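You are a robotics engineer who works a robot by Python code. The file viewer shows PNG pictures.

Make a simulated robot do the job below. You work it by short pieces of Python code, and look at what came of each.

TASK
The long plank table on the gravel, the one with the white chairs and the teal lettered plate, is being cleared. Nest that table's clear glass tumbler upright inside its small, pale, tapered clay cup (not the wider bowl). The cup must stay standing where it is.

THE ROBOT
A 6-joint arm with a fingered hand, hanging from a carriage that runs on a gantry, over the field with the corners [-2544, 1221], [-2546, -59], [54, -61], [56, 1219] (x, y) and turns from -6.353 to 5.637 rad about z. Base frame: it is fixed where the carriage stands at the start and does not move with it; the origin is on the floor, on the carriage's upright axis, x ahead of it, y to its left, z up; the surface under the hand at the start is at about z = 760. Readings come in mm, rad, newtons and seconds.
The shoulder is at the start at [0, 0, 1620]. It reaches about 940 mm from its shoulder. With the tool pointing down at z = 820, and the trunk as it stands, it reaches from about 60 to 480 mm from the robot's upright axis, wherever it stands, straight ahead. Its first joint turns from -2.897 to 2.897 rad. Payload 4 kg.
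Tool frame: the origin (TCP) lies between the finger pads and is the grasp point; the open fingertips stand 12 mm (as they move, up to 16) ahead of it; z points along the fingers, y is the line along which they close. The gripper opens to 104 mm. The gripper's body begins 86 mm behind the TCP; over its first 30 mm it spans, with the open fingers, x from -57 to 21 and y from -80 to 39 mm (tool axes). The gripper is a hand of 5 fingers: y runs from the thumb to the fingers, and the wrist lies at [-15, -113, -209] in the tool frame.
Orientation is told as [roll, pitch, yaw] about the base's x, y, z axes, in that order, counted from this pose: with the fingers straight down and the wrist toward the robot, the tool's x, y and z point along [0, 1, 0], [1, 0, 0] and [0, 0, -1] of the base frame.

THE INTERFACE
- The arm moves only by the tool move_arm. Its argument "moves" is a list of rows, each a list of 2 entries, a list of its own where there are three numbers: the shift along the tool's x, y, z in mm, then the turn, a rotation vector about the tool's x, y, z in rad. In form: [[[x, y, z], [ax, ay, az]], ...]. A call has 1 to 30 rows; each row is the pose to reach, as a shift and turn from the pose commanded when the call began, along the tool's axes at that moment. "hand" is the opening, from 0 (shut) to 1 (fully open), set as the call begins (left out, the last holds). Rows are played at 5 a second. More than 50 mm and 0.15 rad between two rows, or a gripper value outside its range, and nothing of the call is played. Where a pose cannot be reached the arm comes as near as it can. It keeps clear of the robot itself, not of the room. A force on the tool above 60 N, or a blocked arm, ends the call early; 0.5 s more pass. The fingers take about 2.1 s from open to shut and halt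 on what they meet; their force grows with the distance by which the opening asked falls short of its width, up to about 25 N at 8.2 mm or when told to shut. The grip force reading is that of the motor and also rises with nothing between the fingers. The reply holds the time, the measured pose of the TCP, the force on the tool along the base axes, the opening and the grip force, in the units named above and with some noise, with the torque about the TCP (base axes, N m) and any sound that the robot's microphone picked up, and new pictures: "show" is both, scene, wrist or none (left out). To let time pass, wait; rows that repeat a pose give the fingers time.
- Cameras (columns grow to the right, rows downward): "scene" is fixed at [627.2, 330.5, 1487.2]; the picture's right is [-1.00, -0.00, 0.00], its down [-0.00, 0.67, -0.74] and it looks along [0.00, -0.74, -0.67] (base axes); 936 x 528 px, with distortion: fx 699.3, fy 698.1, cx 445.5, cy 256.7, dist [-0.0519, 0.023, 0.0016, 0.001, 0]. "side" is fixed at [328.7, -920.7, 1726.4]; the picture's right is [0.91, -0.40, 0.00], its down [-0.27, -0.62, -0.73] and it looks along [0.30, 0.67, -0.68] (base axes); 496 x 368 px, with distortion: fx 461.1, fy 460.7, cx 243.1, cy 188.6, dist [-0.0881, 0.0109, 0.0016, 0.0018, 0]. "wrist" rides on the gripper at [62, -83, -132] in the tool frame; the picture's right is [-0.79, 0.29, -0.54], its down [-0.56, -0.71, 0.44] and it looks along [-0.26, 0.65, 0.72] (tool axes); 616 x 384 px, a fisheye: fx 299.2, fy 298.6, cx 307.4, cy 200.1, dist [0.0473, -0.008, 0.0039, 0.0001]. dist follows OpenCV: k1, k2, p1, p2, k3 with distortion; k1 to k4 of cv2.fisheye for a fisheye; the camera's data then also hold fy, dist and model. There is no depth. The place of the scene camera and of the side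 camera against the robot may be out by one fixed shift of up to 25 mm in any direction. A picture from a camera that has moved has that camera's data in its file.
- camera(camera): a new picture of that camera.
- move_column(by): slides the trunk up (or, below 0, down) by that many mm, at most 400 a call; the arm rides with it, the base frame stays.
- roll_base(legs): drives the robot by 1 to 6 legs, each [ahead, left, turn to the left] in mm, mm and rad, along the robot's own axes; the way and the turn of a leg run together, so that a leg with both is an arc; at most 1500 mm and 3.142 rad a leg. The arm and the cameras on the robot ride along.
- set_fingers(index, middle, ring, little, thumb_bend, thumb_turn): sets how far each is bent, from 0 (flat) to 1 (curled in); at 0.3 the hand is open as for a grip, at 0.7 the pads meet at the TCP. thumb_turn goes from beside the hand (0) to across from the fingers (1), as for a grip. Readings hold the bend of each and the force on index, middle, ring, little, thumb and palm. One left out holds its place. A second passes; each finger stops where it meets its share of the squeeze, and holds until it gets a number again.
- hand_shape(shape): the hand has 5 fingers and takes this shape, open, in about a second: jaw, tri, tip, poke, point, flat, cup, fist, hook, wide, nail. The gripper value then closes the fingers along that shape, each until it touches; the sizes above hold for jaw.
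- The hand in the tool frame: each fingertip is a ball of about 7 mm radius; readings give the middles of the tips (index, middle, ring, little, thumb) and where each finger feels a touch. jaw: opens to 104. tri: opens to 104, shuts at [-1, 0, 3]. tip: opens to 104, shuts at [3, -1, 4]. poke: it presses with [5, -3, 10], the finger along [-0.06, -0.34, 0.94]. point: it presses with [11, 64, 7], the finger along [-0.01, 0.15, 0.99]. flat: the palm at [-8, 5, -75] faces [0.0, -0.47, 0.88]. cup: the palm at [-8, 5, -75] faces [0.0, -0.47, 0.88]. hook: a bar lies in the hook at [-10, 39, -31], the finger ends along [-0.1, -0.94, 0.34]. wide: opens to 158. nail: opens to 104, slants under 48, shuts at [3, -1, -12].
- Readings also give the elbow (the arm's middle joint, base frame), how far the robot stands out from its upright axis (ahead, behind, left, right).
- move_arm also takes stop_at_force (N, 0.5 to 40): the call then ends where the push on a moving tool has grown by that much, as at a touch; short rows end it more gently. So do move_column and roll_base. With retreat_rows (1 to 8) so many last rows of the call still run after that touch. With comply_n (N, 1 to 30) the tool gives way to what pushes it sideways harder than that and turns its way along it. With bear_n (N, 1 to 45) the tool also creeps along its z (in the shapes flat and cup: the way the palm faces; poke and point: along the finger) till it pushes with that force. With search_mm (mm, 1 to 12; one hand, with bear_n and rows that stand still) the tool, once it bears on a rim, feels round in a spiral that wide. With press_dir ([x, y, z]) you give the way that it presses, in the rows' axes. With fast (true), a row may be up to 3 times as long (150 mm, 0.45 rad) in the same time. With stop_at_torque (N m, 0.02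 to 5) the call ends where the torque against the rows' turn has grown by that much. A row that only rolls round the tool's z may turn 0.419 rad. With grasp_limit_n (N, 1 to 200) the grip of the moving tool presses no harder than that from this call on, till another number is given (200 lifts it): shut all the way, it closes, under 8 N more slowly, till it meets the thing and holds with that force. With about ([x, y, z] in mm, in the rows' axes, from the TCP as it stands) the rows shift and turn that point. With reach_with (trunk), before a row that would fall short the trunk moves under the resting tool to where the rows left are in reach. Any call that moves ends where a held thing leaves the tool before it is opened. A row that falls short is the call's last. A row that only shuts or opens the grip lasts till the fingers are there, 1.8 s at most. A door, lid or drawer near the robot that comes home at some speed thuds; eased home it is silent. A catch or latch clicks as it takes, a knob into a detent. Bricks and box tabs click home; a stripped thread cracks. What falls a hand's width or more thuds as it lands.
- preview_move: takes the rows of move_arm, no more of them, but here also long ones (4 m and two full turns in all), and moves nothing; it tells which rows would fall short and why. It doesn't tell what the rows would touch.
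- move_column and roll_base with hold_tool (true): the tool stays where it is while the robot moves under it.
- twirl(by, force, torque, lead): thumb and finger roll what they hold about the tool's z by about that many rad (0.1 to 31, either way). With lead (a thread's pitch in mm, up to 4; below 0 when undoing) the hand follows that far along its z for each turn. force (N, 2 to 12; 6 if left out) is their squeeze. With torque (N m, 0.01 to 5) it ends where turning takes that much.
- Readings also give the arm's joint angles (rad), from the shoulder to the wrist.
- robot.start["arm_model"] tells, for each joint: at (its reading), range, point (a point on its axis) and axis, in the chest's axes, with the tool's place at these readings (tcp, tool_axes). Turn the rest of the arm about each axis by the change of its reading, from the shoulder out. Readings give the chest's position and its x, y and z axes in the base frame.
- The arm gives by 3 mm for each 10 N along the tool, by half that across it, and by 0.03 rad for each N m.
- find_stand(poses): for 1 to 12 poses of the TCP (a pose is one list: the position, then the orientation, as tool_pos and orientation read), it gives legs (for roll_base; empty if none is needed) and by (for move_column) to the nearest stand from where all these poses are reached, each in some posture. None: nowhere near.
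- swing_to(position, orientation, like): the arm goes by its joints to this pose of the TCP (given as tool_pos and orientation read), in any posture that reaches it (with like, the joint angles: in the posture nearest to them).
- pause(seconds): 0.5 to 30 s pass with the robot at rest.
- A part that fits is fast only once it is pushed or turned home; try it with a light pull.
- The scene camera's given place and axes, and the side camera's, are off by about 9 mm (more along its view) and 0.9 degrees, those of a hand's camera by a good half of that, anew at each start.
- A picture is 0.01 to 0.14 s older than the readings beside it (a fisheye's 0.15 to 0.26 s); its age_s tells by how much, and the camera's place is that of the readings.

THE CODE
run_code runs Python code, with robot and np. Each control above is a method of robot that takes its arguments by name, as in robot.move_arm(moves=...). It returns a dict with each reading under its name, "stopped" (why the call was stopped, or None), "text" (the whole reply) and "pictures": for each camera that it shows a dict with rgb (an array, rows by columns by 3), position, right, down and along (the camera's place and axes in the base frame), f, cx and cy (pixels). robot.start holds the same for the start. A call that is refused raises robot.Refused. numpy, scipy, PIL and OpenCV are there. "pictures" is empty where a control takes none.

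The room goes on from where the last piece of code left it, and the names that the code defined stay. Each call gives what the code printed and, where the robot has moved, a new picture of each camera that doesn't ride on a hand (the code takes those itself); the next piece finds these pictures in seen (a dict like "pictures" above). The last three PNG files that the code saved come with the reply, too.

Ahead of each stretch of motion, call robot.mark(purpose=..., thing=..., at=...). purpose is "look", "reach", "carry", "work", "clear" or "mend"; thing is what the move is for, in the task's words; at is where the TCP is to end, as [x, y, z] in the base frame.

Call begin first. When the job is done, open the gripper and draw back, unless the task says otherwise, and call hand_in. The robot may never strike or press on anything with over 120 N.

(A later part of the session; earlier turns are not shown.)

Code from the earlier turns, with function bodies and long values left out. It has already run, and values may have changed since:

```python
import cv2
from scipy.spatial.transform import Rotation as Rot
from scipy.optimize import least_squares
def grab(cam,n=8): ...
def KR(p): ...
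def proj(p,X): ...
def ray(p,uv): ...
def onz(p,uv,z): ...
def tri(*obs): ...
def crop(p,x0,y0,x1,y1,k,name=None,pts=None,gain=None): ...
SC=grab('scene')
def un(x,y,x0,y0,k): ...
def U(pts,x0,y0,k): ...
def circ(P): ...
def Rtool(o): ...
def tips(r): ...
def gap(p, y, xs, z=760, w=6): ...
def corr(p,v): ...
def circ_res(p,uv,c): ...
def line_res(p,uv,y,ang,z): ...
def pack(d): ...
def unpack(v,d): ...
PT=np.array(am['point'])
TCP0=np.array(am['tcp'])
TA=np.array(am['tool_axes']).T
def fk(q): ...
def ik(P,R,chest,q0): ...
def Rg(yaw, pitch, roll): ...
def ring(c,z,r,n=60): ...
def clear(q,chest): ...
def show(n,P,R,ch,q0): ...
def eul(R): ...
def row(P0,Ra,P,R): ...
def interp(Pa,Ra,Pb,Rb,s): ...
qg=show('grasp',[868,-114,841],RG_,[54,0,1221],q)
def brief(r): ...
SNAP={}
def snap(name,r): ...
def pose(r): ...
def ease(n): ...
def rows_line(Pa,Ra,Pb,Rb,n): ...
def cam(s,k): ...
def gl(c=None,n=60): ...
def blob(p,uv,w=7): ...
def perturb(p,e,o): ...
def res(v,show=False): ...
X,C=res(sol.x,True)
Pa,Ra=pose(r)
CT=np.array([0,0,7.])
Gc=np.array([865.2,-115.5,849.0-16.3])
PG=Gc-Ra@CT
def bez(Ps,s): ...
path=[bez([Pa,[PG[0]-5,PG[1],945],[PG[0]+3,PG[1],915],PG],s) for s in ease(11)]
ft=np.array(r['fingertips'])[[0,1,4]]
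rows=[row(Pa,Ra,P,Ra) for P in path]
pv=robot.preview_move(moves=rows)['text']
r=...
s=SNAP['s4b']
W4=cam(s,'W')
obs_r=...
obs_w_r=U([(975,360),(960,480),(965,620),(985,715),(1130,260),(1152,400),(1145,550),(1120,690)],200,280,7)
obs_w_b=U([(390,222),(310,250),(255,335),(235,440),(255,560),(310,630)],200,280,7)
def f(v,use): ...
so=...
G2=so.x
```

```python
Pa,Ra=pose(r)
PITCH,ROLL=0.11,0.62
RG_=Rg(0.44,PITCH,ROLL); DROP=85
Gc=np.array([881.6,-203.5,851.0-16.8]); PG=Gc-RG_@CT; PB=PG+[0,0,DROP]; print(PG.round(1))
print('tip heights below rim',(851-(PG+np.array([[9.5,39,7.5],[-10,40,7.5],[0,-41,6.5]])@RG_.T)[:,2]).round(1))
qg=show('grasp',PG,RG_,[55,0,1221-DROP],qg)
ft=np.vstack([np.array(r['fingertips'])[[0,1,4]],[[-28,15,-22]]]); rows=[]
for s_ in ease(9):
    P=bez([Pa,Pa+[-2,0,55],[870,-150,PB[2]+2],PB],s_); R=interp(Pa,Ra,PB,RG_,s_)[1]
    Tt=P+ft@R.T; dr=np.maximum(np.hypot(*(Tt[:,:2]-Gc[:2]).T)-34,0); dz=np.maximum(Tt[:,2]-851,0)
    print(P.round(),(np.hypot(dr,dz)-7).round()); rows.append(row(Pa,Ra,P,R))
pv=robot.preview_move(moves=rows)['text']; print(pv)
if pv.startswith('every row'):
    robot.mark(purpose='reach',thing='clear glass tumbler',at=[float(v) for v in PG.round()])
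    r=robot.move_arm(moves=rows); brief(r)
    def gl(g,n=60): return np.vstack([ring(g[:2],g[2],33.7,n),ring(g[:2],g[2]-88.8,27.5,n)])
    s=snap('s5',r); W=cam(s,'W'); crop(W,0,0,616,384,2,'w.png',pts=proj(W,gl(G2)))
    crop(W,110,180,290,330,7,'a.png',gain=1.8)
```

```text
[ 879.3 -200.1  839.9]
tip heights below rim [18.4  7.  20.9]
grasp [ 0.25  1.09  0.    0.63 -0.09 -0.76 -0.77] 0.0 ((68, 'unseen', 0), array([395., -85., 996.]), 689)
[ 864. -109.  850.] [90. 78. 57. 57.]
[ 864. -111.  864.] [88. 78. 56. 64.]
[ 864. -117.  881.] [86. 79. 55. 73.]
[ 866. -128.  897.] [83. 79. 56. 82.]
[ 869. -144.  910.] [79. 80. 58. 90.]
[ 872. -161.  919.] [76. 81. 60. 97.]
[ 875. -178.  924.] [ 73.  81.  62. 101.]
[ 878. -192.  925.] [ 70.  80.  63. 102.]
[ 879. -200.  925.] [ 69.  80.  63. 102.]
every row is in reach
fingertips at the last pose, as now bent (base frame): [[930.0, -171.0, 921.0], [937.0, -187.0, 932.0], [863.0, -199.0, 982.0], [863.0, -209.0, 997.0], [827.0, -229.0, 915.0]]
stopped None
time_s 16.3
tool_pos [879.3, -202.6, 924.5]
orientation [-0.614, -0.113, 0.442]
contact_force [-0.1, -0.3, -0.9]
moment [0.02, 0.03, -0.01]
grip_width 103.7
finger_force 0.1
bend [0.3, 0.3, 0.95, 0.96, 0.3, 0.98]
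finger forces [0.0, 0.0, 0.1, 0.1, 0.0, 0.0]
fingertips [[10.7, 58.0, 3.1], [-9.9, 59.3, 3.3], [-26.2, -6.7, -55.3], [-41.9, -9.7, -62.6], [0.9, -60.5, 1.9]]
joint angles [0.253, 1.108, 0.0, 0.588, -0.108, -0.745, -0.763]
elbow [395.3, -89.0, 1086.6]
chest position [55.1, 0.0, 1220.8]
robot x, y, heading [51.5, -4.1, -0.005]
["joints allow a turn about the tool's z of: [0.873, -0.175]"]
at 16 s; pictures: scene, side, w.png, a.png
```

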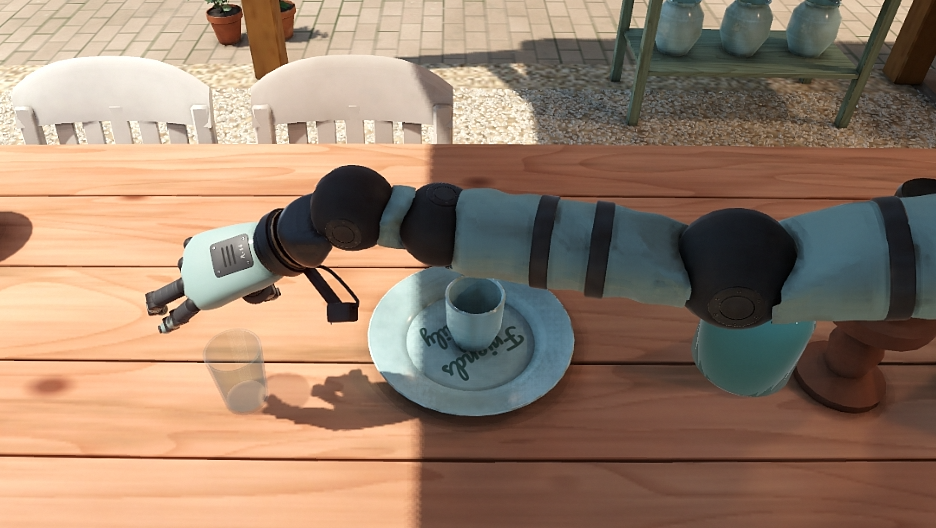

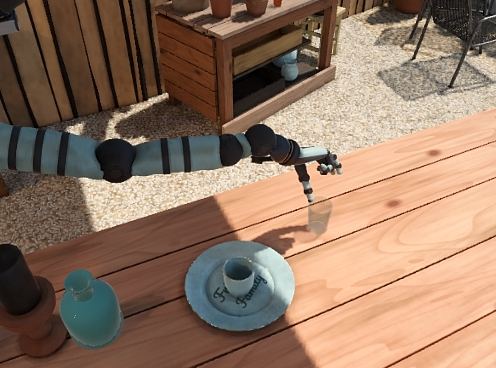

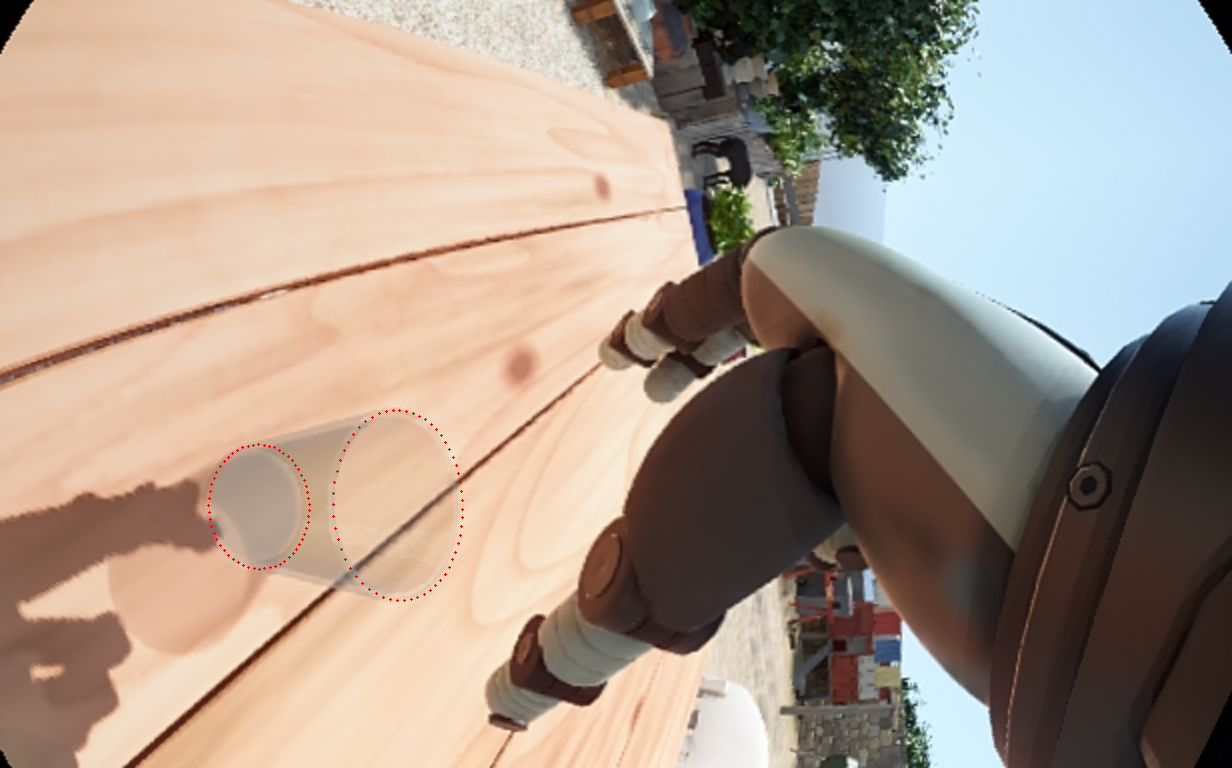

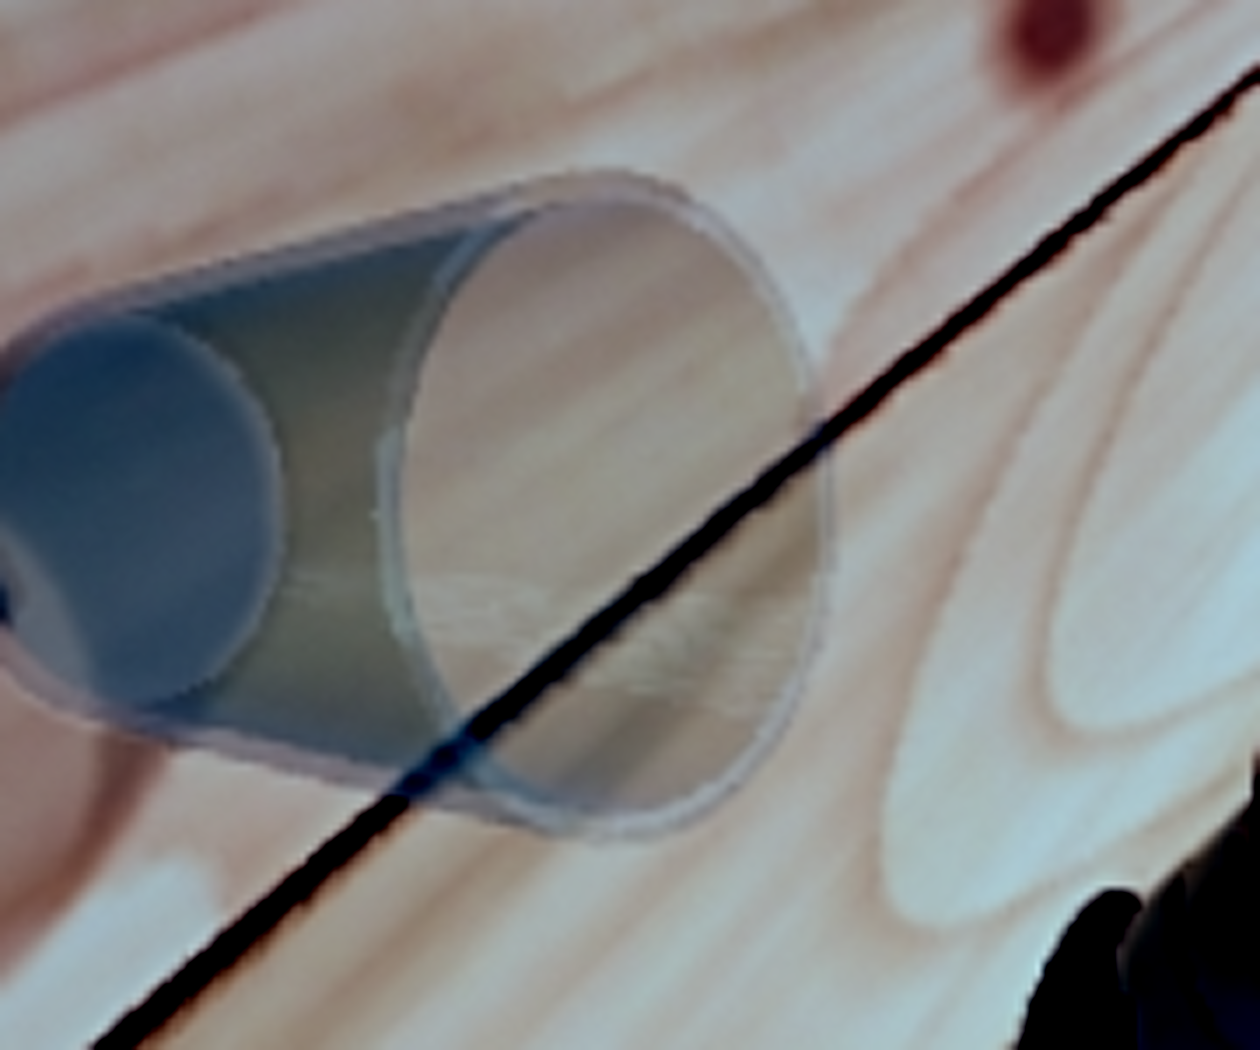

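```python
uv=U([(610,168),(510,190),(425,280),(385,400),(378,520),(400,650),(490,800),(610,842),(720,805),(800,700),(835,550),(815,380),(770,275),(700,200)],110,180,7)
so=least_squares(lambda v:circ_res(W,uv,np.r_[v,33.9]),G2); print('rim from wrist',so.x.round(1),so.fun.round(1))
r=robot.move_column(by=-85,stop_at_force=6); brief(r)
s=snap('s6',r); W=cam(s,'W'); crop(W,0,0,616,384,2,'w.png',pts=proj(W,gl(G2)))
crop(W,150,150,370,370,5,'a.png',gain=1.3)
crop(cam(s,'SD'),280,165,360,245,12,'b.png',pts=np.vstack([proj(C['SD'],gl(G2,30)),proj(C['SD'],tips(r))]))
print(tips(r).round(1))
```

```text
rim from wrist [ 879.9 -202.1  850.8] [ 0.1 -0.4 -0.4  0.4  0.7  0.2 -0.8  0.2  0.1 -0.1  0.   0.3 -0.  -0. ]
stopped None
time_s 22.1
tool_pos [880.6, -203.4, 839.7]
orientation [-0.622, -0.116, 0.445]
contact_force [0.1, 0.2, 0.4]
moment [-0.01, 0.04, 0.01]
grip_width 103.7
finger_force 0.1
bend [0.3, 0.3, 0.95, 0.96, 0.3, 0.98]
finger forces [0.1, 0.0, 0.1, 0.0, 0.0, 0.0]
fingertips [[10.7, 58.0, 3.1], [-9.9, 59.3, 3.3], [-26.2, -6.7, -55.3], [-41.9, -9.7, -62.6], [0.9, -60.5, 1.9]]
joint angles [0.253, 1.1, 0.0, 0.599, -0.103, -0.742, -0.77]
elbow [394.6, -86.6, 1002.2]
chest position [54.0, 0.7, 1138.1]
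robot x, y, heading [51.5, -4.1, -0.005]
[]
[[ 930.5 -171.9  837.7]
 [ 937.7 -187.2  849.6]
 [ 863.6 -199.4  898.7]
 [ 863.  -209.1  913.4]
 [ 826.7 -229.5  830.6]]
at 22 s; pictures: scene, side, w.png, a.png, b.png
```

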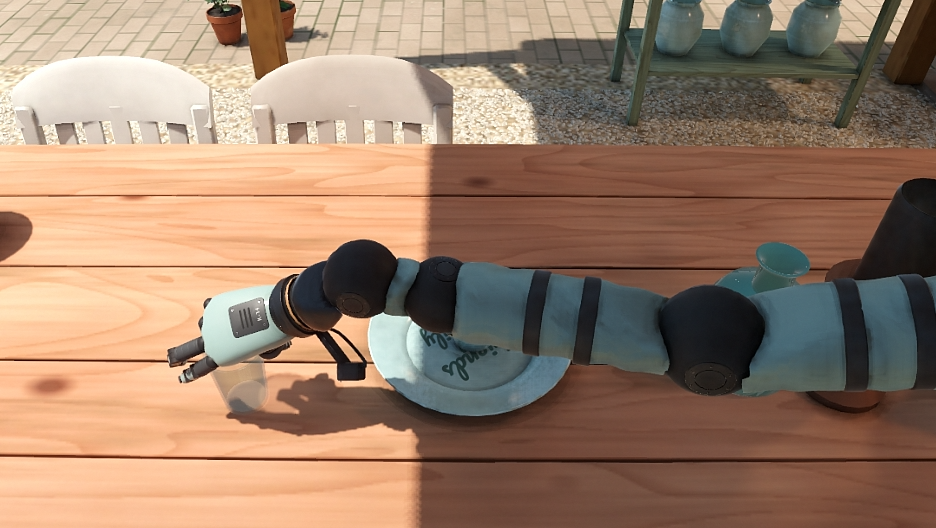

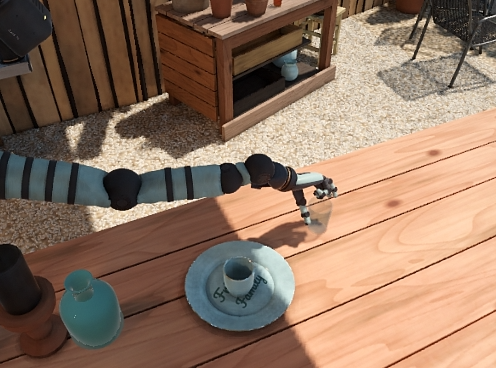

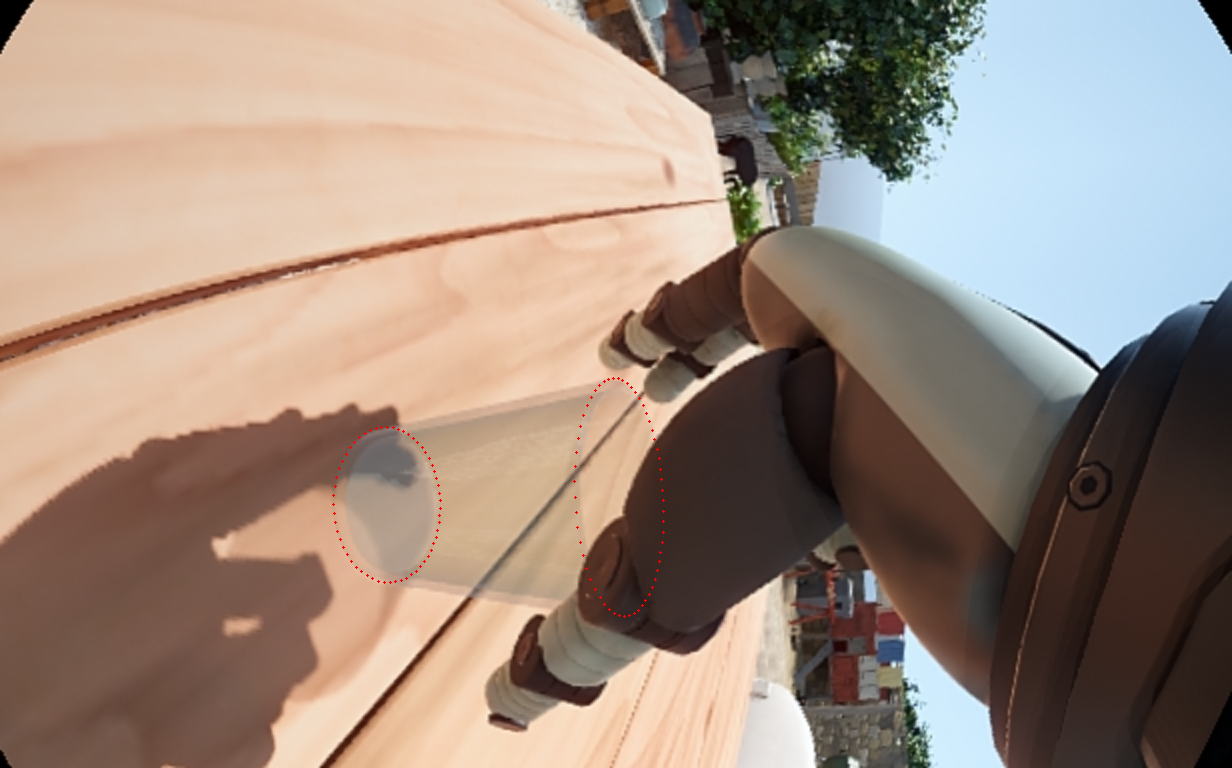

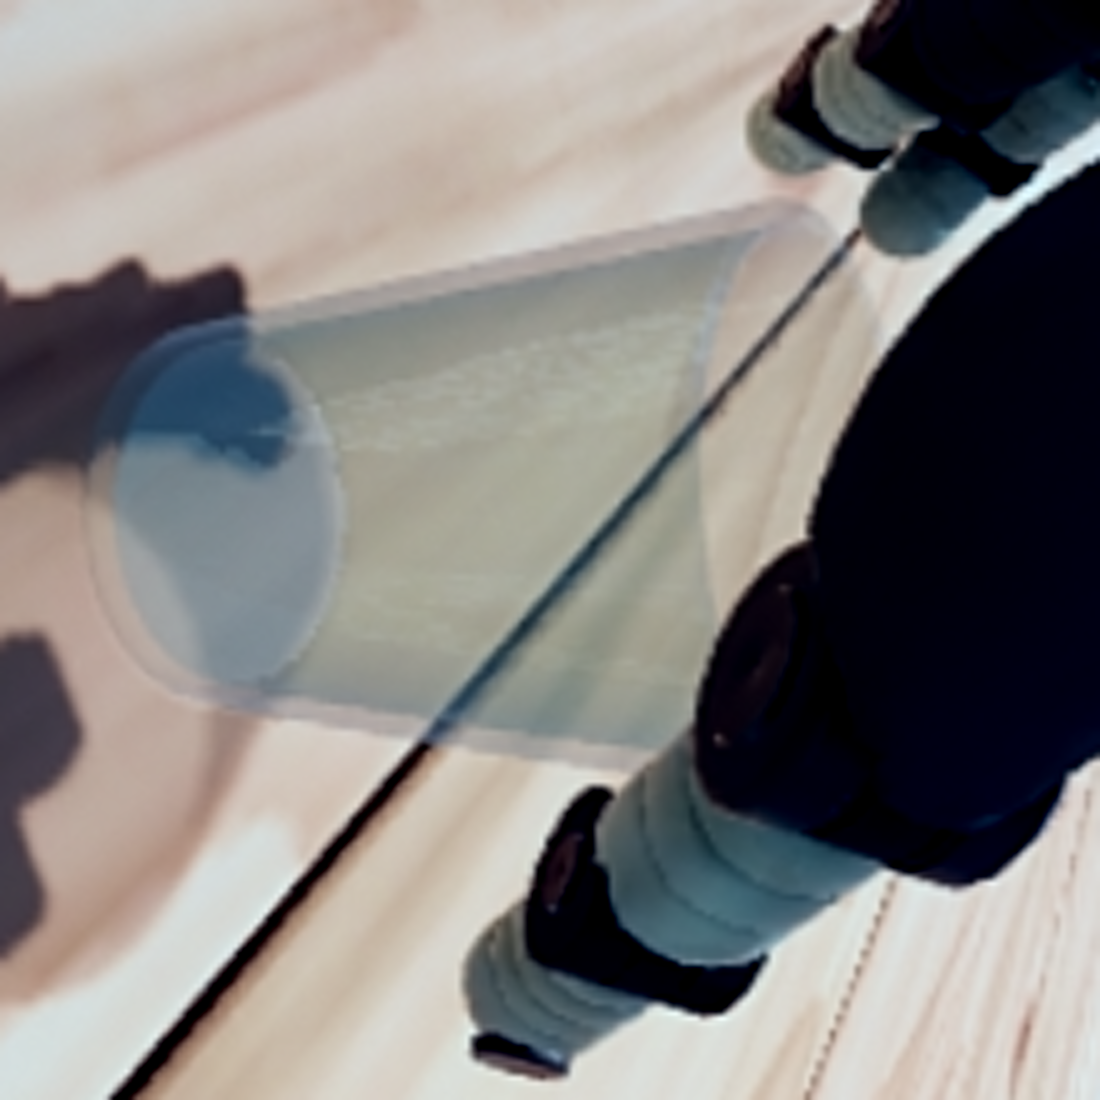

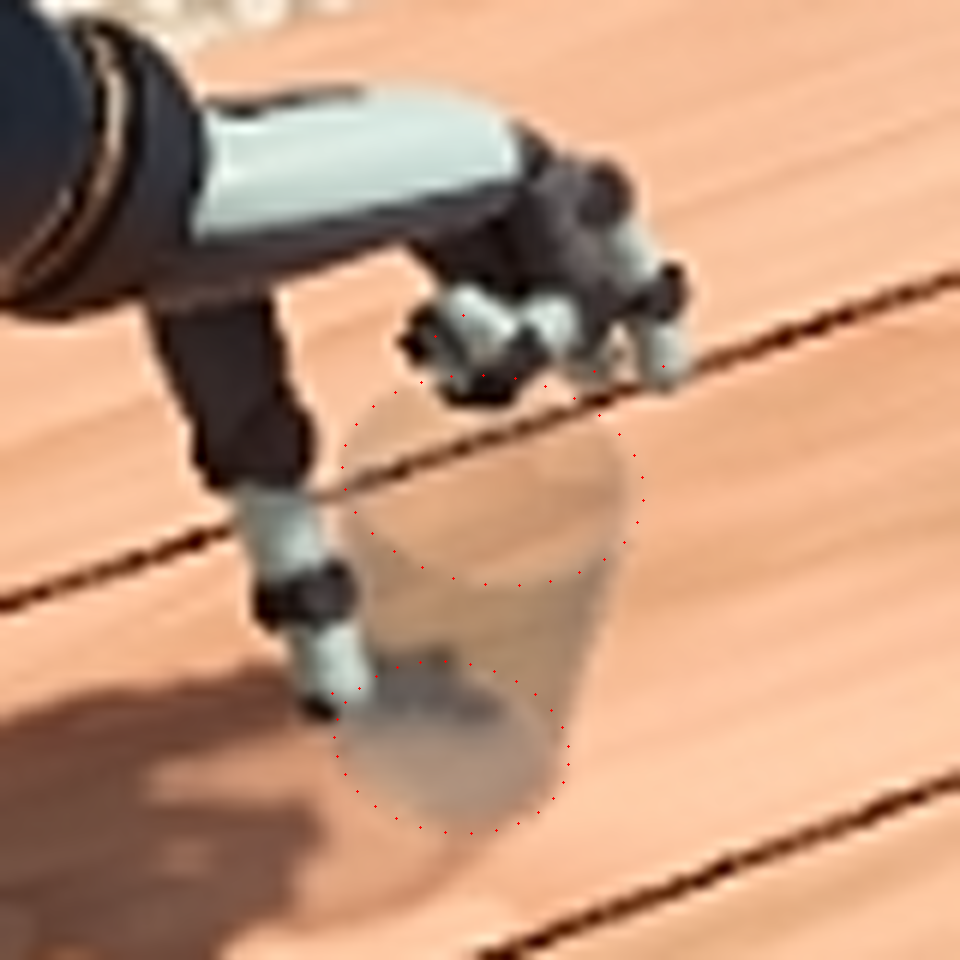

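```python
Pa,Ra=pose(r)
d=np.array([881.0,-203.0,834.0])-(Pa+Ra@CT); print(d)
rw=row(Pa,Ra,Pa+d*[.9,.9,1],Ra)
r=robot.move_arm(moves=[rw]*8,hand=0,grasp_limit_n=10); brief(r)
s=snap('s7',r); W=cam(s,'W'); crop(W,0,0,616,384,2,'w.png',pts=proj(W,gl(G2)))
crop(W,150,150,370,370,5,'a.png',gain=1.3)
crop(cam(s,'SD'),280,165,360,245,12,'b.png',pts=np.vstack([proj(C['SD'],gl(G2,30)),proj(C['SD'],tips(r))]))
print(tips(r).round(1))
```

```text
[-1.94999924  3.79798399 -0.0492294 ]
stopped None
time_s 24.2
tool_pos [878.9, -200.0, 839.3]
orientation [-0.622, -0.116, 0.445]
contact_force [0.2, 0.2, 0.2]
moment [0.0, 0.01, -0.01]
grip_width 61.7
finger_force 8.9
bend [0.48, 0.46, 0.95, 0.96, 0.46, 1.0]
finger forces [1.3, 0.0, 0.0, 0.1, 0.8, 0.0]
fingertips [[8.9, 35.0, 3.5], [-9.3, 39.7, 3.6], [-26.2, -6.7, -55.3], [-41.9, -9.7, -62.6], [-0.3, -39.3, 2.6]]
joint angles [0.248, 1.086, 0.0, 0.627, -0.099, -0.756, -0.768]
elbow [391.8, -86.6, 994.8]
chest position [54.1, 0.8, 1138.1]
robot x, y, heading [51.5, -4.1, -0.005]
['mean force: [-0.01, 0.15, 0.18]', 'touch: [[5.7, 29.8, 4.8], -, -, -, [-1.6, -33.6, 4.7]]', "joints allow a turn about the tool's z of: [0.873, -0.175]"]
[[ 908.9 -179.9  835.4]
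 [ 918.4 -191.9  846.4]
 [ 861.9 -196.   898.3]
 [ 861.3 -205.7  913. ]
 [ 844.6 -218.3  832.8]]
at 24 s; pictures: scene, side, w.png, a.png, b.png
```

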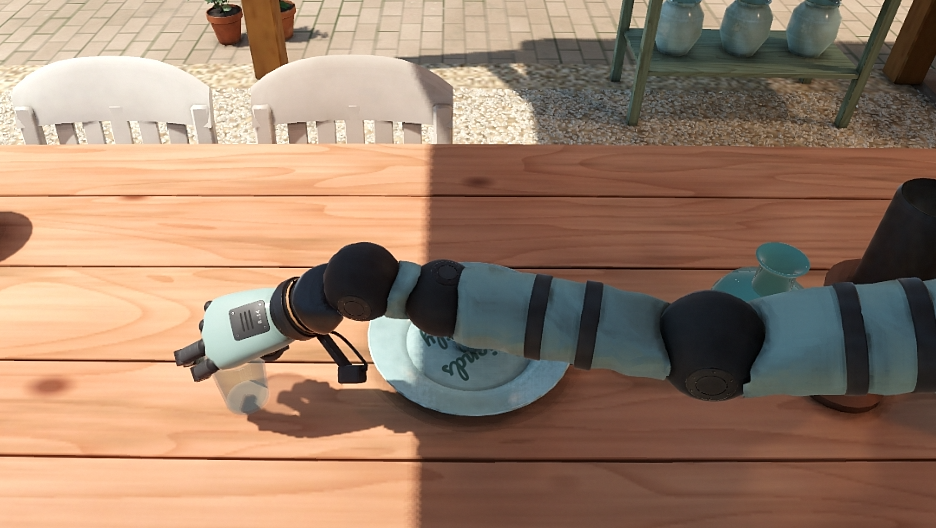

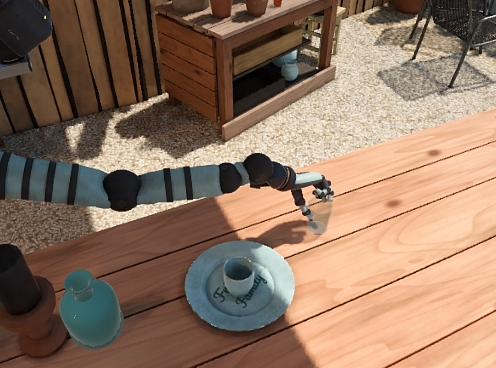

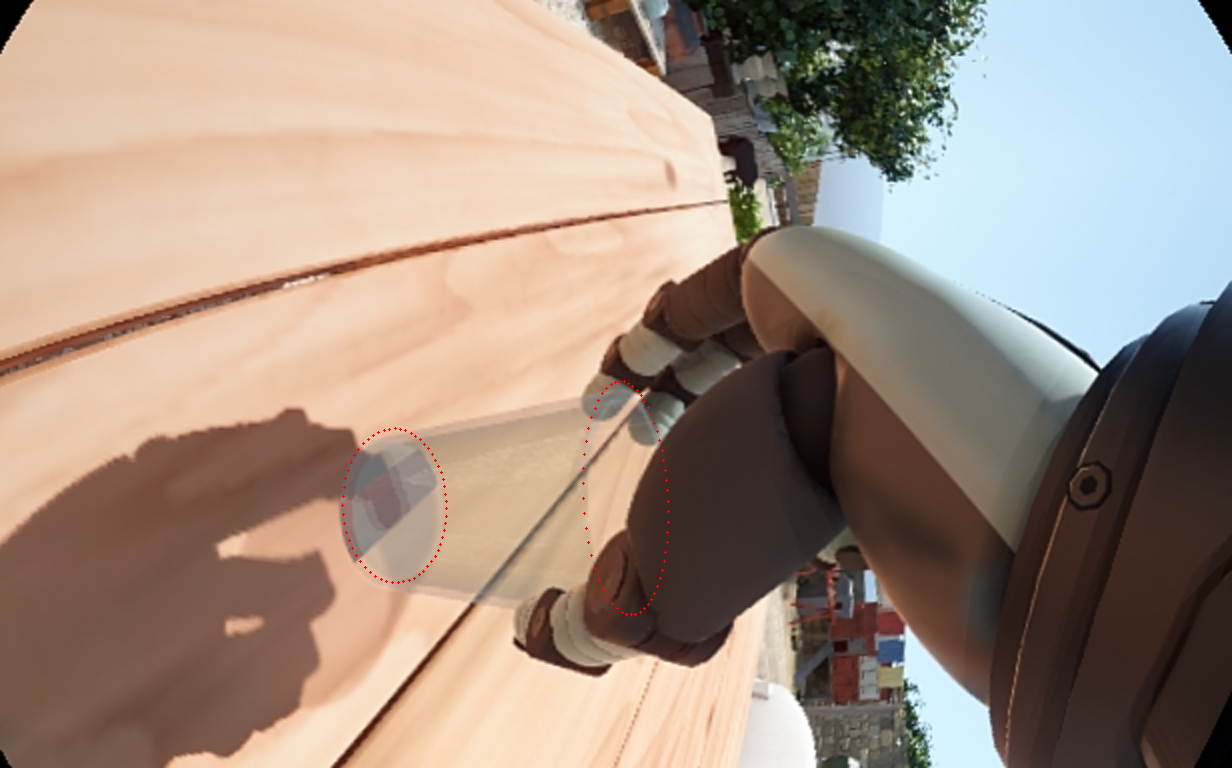

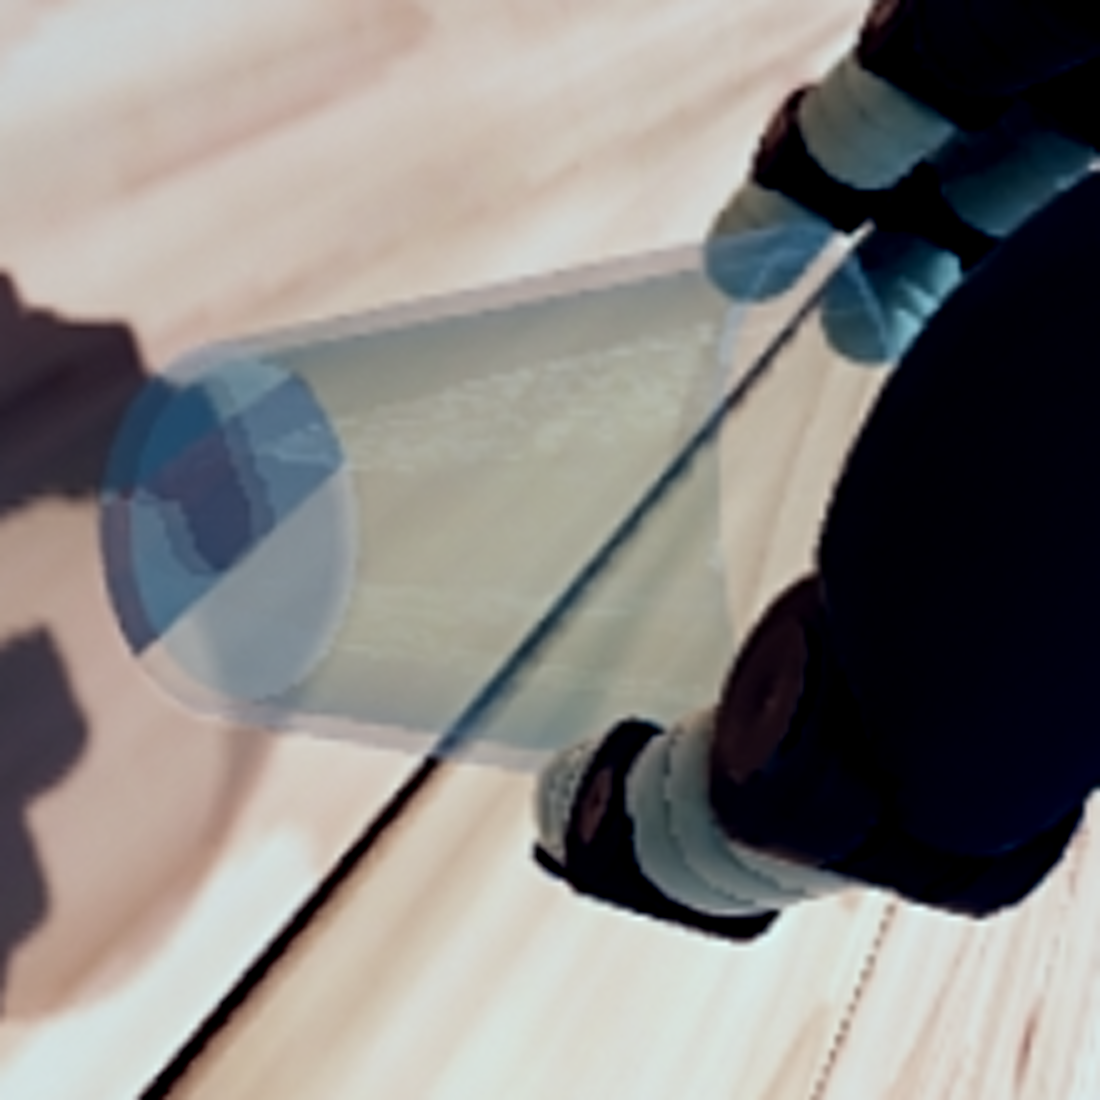

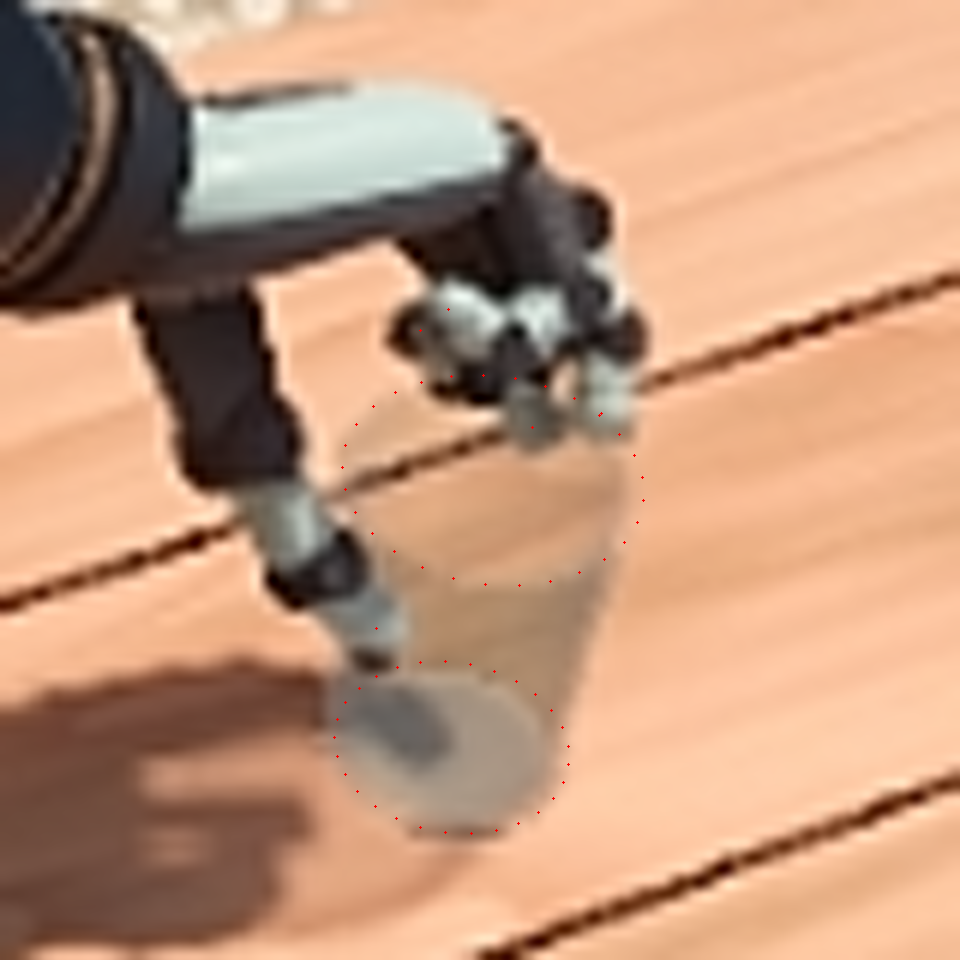

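```python
Z=[[0,0,0],[0,0,0]]
r=robot.move_arm(moves=[Z]*3,hand=0,grasp_limit_n=14); brief(r)
s=snap('s8',r); W=cam(s,'W'); crop(W,150,150,370,370,5,'a.png',gain=1.3,pts=proj(W,gl(G2)))
print(tips(r).round(1))
```

```text
stopped None
time_s 25.9
tool_pos [879.5, -199.8, 839.0]
orientation [-0.621, -0.113, 0.447]
contact_force [0.5, -0.2, -0.5]
moment [0.03, 0.0, -0.02]
grip_width 56.9
finger_force 13.7
bend [0.48, 0.47, 1.0, 1.0, 0.48, 0.99]
finger forces [6.5, 6.4, 0.0, 0.1, 12.9, 0.0]
fingertips [[8.9, 35.0, 3.5], [-10.1, 36.4, 4.4], [-27.0, -4.0, -65.4], [-43.1, -8.1, -69.9], [0.2, -36.9, 2.9]]
joint angles [0.248, 1.091, 0.0, 0.616, -0.098, -0.752, -0.77]
elbow [394.5, -84.6, 1000.3]
chest position [54.0, 0.7, 1138.1]
robot x, y, heading [51.5, -4.1, -0.005]
['mean force: [-0.23, -0.07, -0.03]', 'touch: [[6.5, 31.0, 4.4], [-9.7, 31.6, 2.1], -, -, [-0.1, -31.6, 3.9]]', "joints allow a turn about the tool's z of: [0.873, -0.175]"]
[[ 909.4 -179.7  835. ]
 [ 916.5 -194.   845.4]
 [ 862.  -190.4  907. ]
 [ 861.5 -202.2  919.5]
 [ 847.3 -216.9  832.4]]
at 26 s; pictures: scene, side, a.png
```

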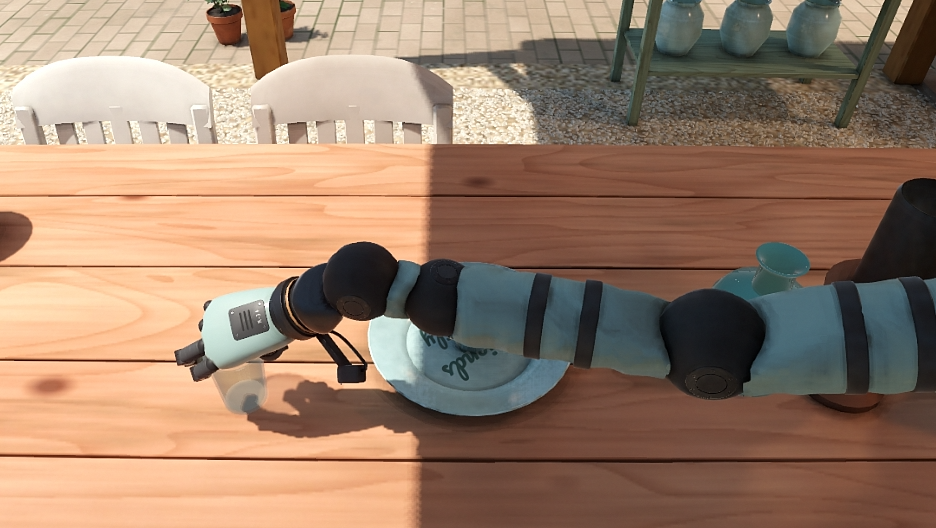

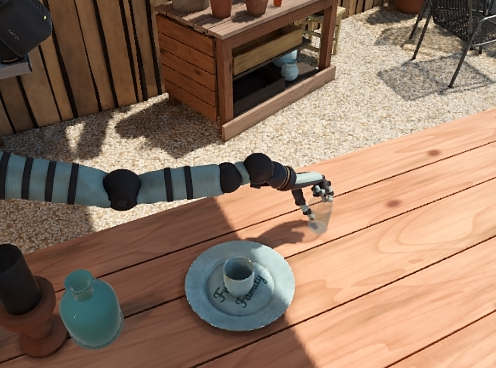

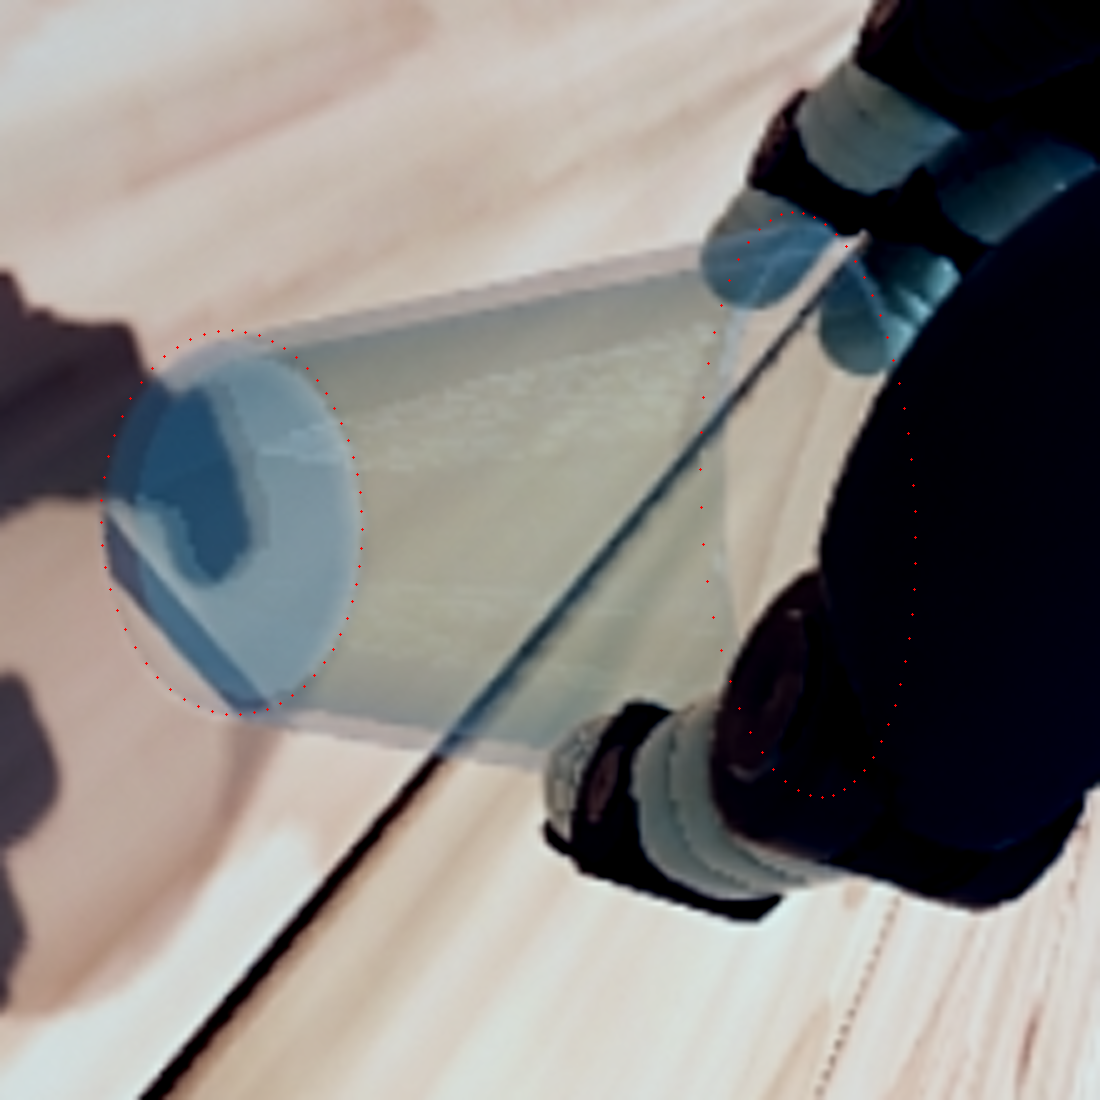

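```python
Pa,Ra=pose(r)
def rz(a): return Rot.from_euler('z',a).as_matrix()
for z in (1300,1340):
  for dy in (-0.6,-0.75,-0.9):
    q=np.array(r['joint angles']); out=[]
    for s_ in np.linspace(0,1,6):
        P,R=interp(Pa+[0,0,z-1137],Ra,[595,-299,945],rz(dy)@Ra,s_); q,e=ik(P,R,np.array([55,0,z]),q); out.append(clear(q,np.array([55,0,z]))[0][0])
    print(z,dy,out,q.round(2),round(e,1)); q=show('  low',[595,-299,865],rz(dy)@Ra,[55,0,z],q)
robot.mark(purpose='carry',thing='clear glass tumbler',at=[595,-299,866])
r=robot.move_column(by=190); brief(r)
s=snap('s9',r); W=cam(s,'W'); crop(W,0,0,616,384,2,'w.png'); crop(W,150,150,370,370,5,'a.png',gain=1.5)
```

```text
1300 -0.6 [157, 137, 119, 107, 90, 76] [ 0.24  0.45  0.    1.73  1.02 -1.07 -1.42] 0.0
  low [ 0.27  0.33  0.    1.61  0.68 -0.92 -1.07] 0.0 ((57, 'holder', 1), array([205., -42., 956.]), 532)
1300 -0.75 [157, 140, 127, 121, 112, 99] [ 0.18  0.52  0.    1.64  1.24 -0.96 -1.48] 0.0
  low [ 0.2   0.4   0.    1.52  0.94 -0.85 -1.12] 0.0 ((76, 'holder', 1), array([231., -36., 968.]), 544)
1300 -0.9 [157, 144, 135, 132, 129, 122] [ 0.14  0.59  0.    1.52  1.38 -0.85 -1.45] 0.0
  low [ 0.15  0.48  0.    1.39  1.12 -0.78 -1.12] 0.0 ((97, 'holder', 1), array([259., -31., 983.]), 559)
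1340 -0.6 [189, 156, 129, 113, 95, 78] [ 0.26  0.37  0.    1.68  0.82 -1.   -1.22] 0.0
  low [ 0.29  0.29  0.    1.52  0.58 -0.83 -0.95] 0.0 ((65, 'holder', 1), array([194., -41., 991.]), 553)
1340 -0.75 [189, 159, 138, 127, 117, 100] [ 0.19  0.45  0.    1.58  1.07 -0.91 -1.29] 0.0
  low [ 0.21  0.36  0.    1.43  0.82 -0.77 -0.98] 0.0 ((82, 'holder', 1), array([ 219.,  -35., 1002.]), 565)
1340 -0.9 [189, 163, 147, 140, 133, 124] [ 0.14  0.53  0.    1.46  1.24 -0.82 -1.28] 0.0
  low [ 0.16  0.44  0.    1.3   1.01 -0.72 -0.97] 0.0 ((104, 'holder', 1), array([ 248.,  -31., 1017.]), 580)
stopped None
time_s 28.7
tool_pos [878.4, -199.1, 1028.3]
orientation [-0.621, -0.113, 0.447]
contact_force [-0.5, -0.2, -2.4]
moment [-0.01, -0.01, 0.0]
grip_width 56.7
finger_force 13.9
bend [0.48, 0.47, 1.0, 1.0, 0.48, 0.99]
finger forces [6.4, 6.4, 0.1, 0.0, 12.8, 0.1]
fingertips [[8.9, 35.0, 3.5], [-10.1, 36.4, 4.4], [-27.0, -4.0, -65.4], [-43.1, -8.1, -69.9], [0.2, -36.9, 2.9]]
joint angles [0.248, 1.091, 0.0, 0.623, -0.099, -0.757, -0.768]
elbow [395.2, -88.3, 1188.0]
chest position [54.5, 0.6, 1324.7]
robot x, y, heading [51.5, -4.1, -0.005]
['touch: [[7.6, 30.5, 4.1], [-9.5, 31.9, 3.3], -, -, [-0.4, -31.7, 4.0]]']
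at 29 s; pictures: scene, side, w.png, a.png
```

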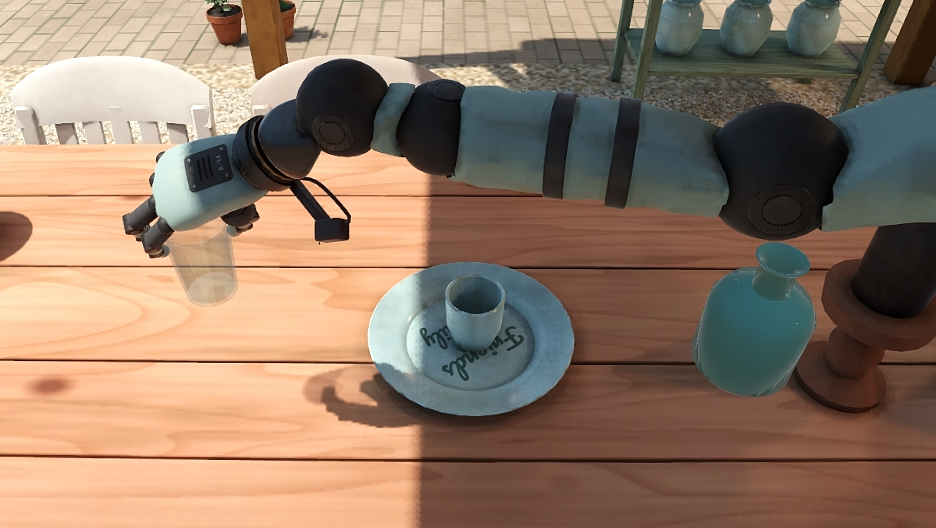

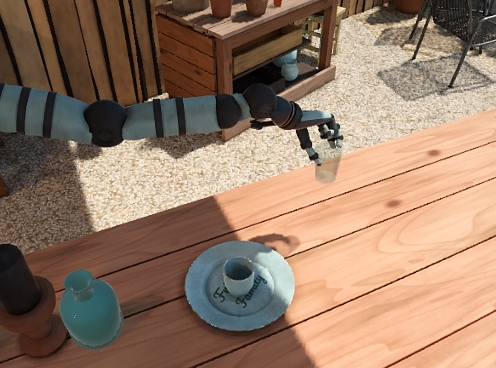

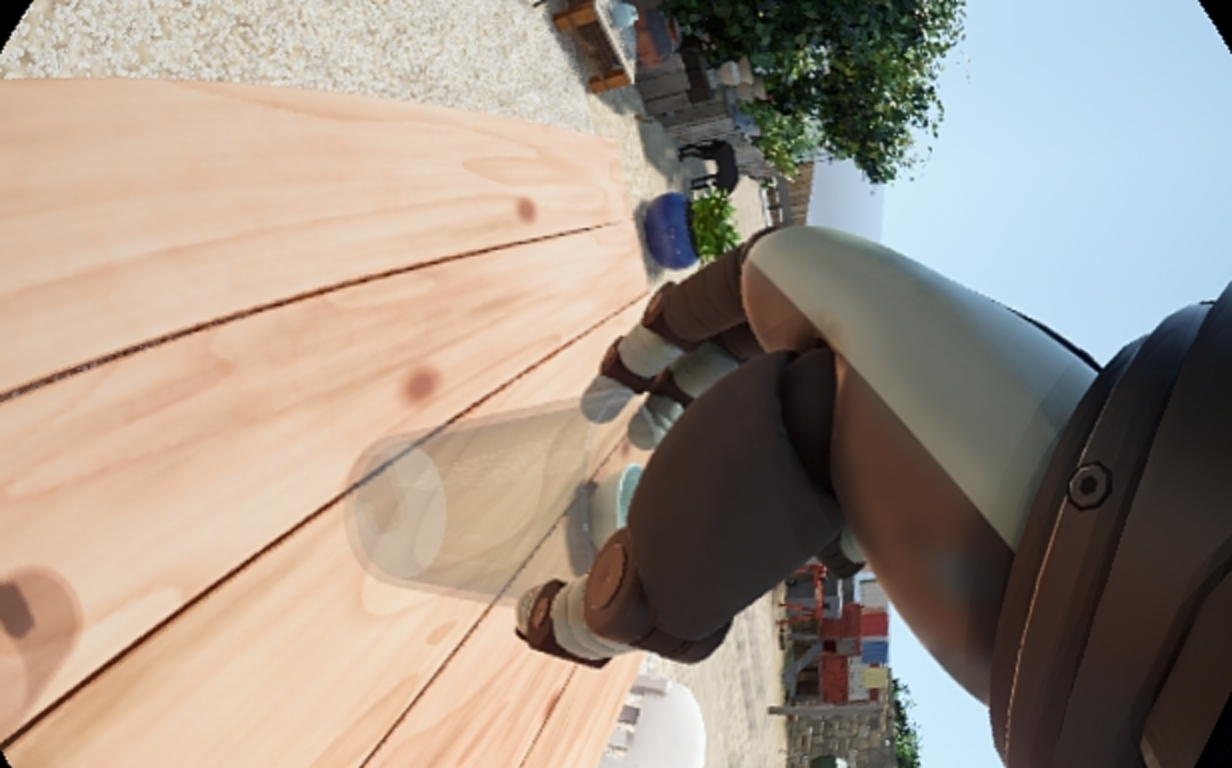

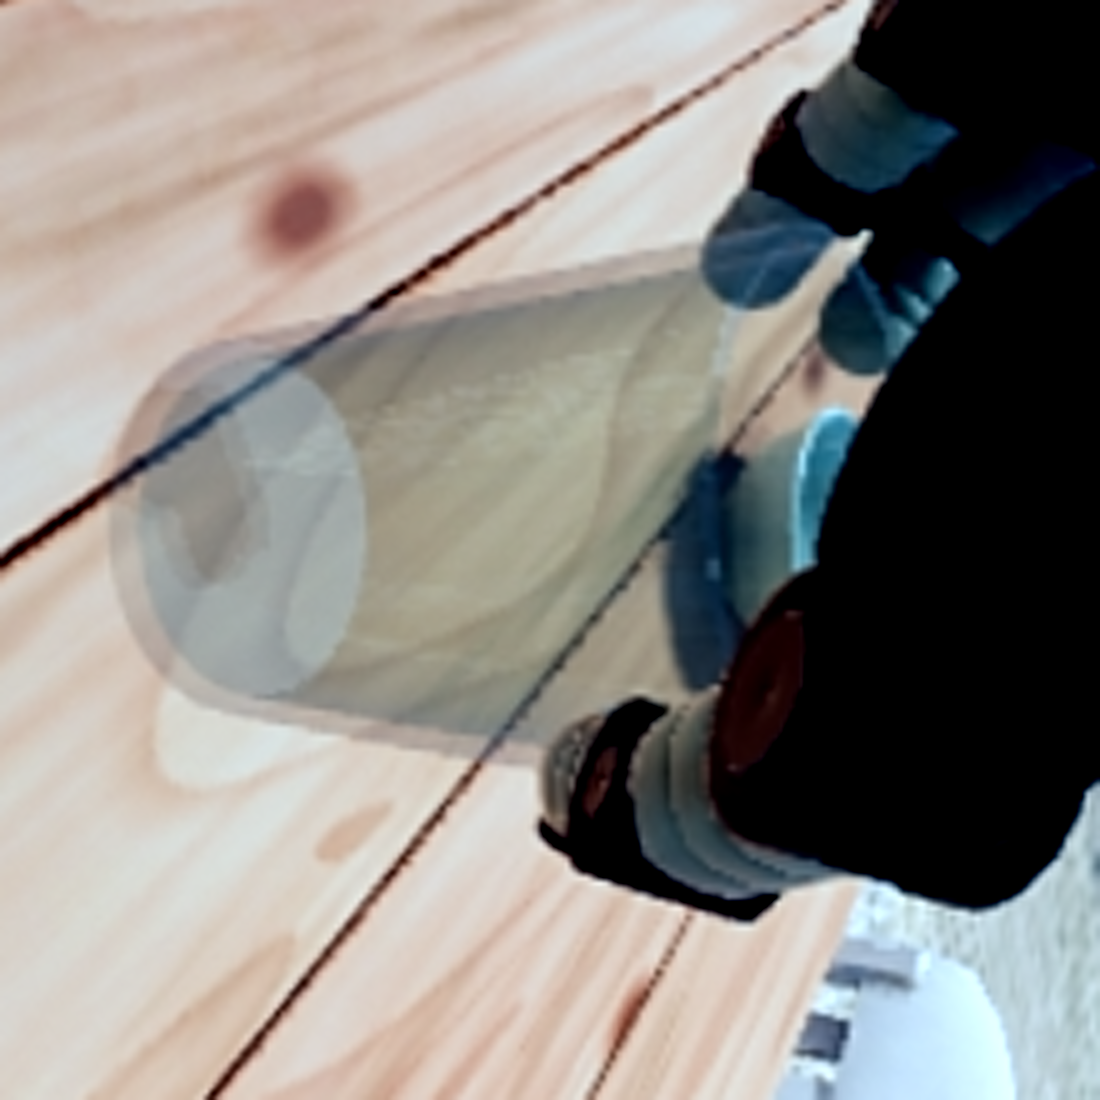

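```python
s=SNAP['s9']
crop(cam(s,'SC'),150,205,260,315,10,'a.png',gain=2)
crop(cam(s,'SD'),300,135,355,195,16,'b.png',gain=2)
crop(cam(s,'W'),165,185,335,315,8,'c.png',gain=2.2)
print('cup change',np.abs(s['SC']['rgb']/s['SC']['rgb'][270:355,440:510].mean()-SC['rgb']/SC['rgb'][270:355,440:510].mean())[270:355,440:510].mean())
print(cv2.phaseCorrelate(s['SC']['rgb'][270:355,440:510].mean(2),SC['rgb'][270:355,440:510].mean(2)))
```

```text
cup change 0.014493156146321936
((-0.02706688899987597, -0.027290772553392628), 0.979485338566092)
at 29 s; pictures: a.png, b.png, c.png
```

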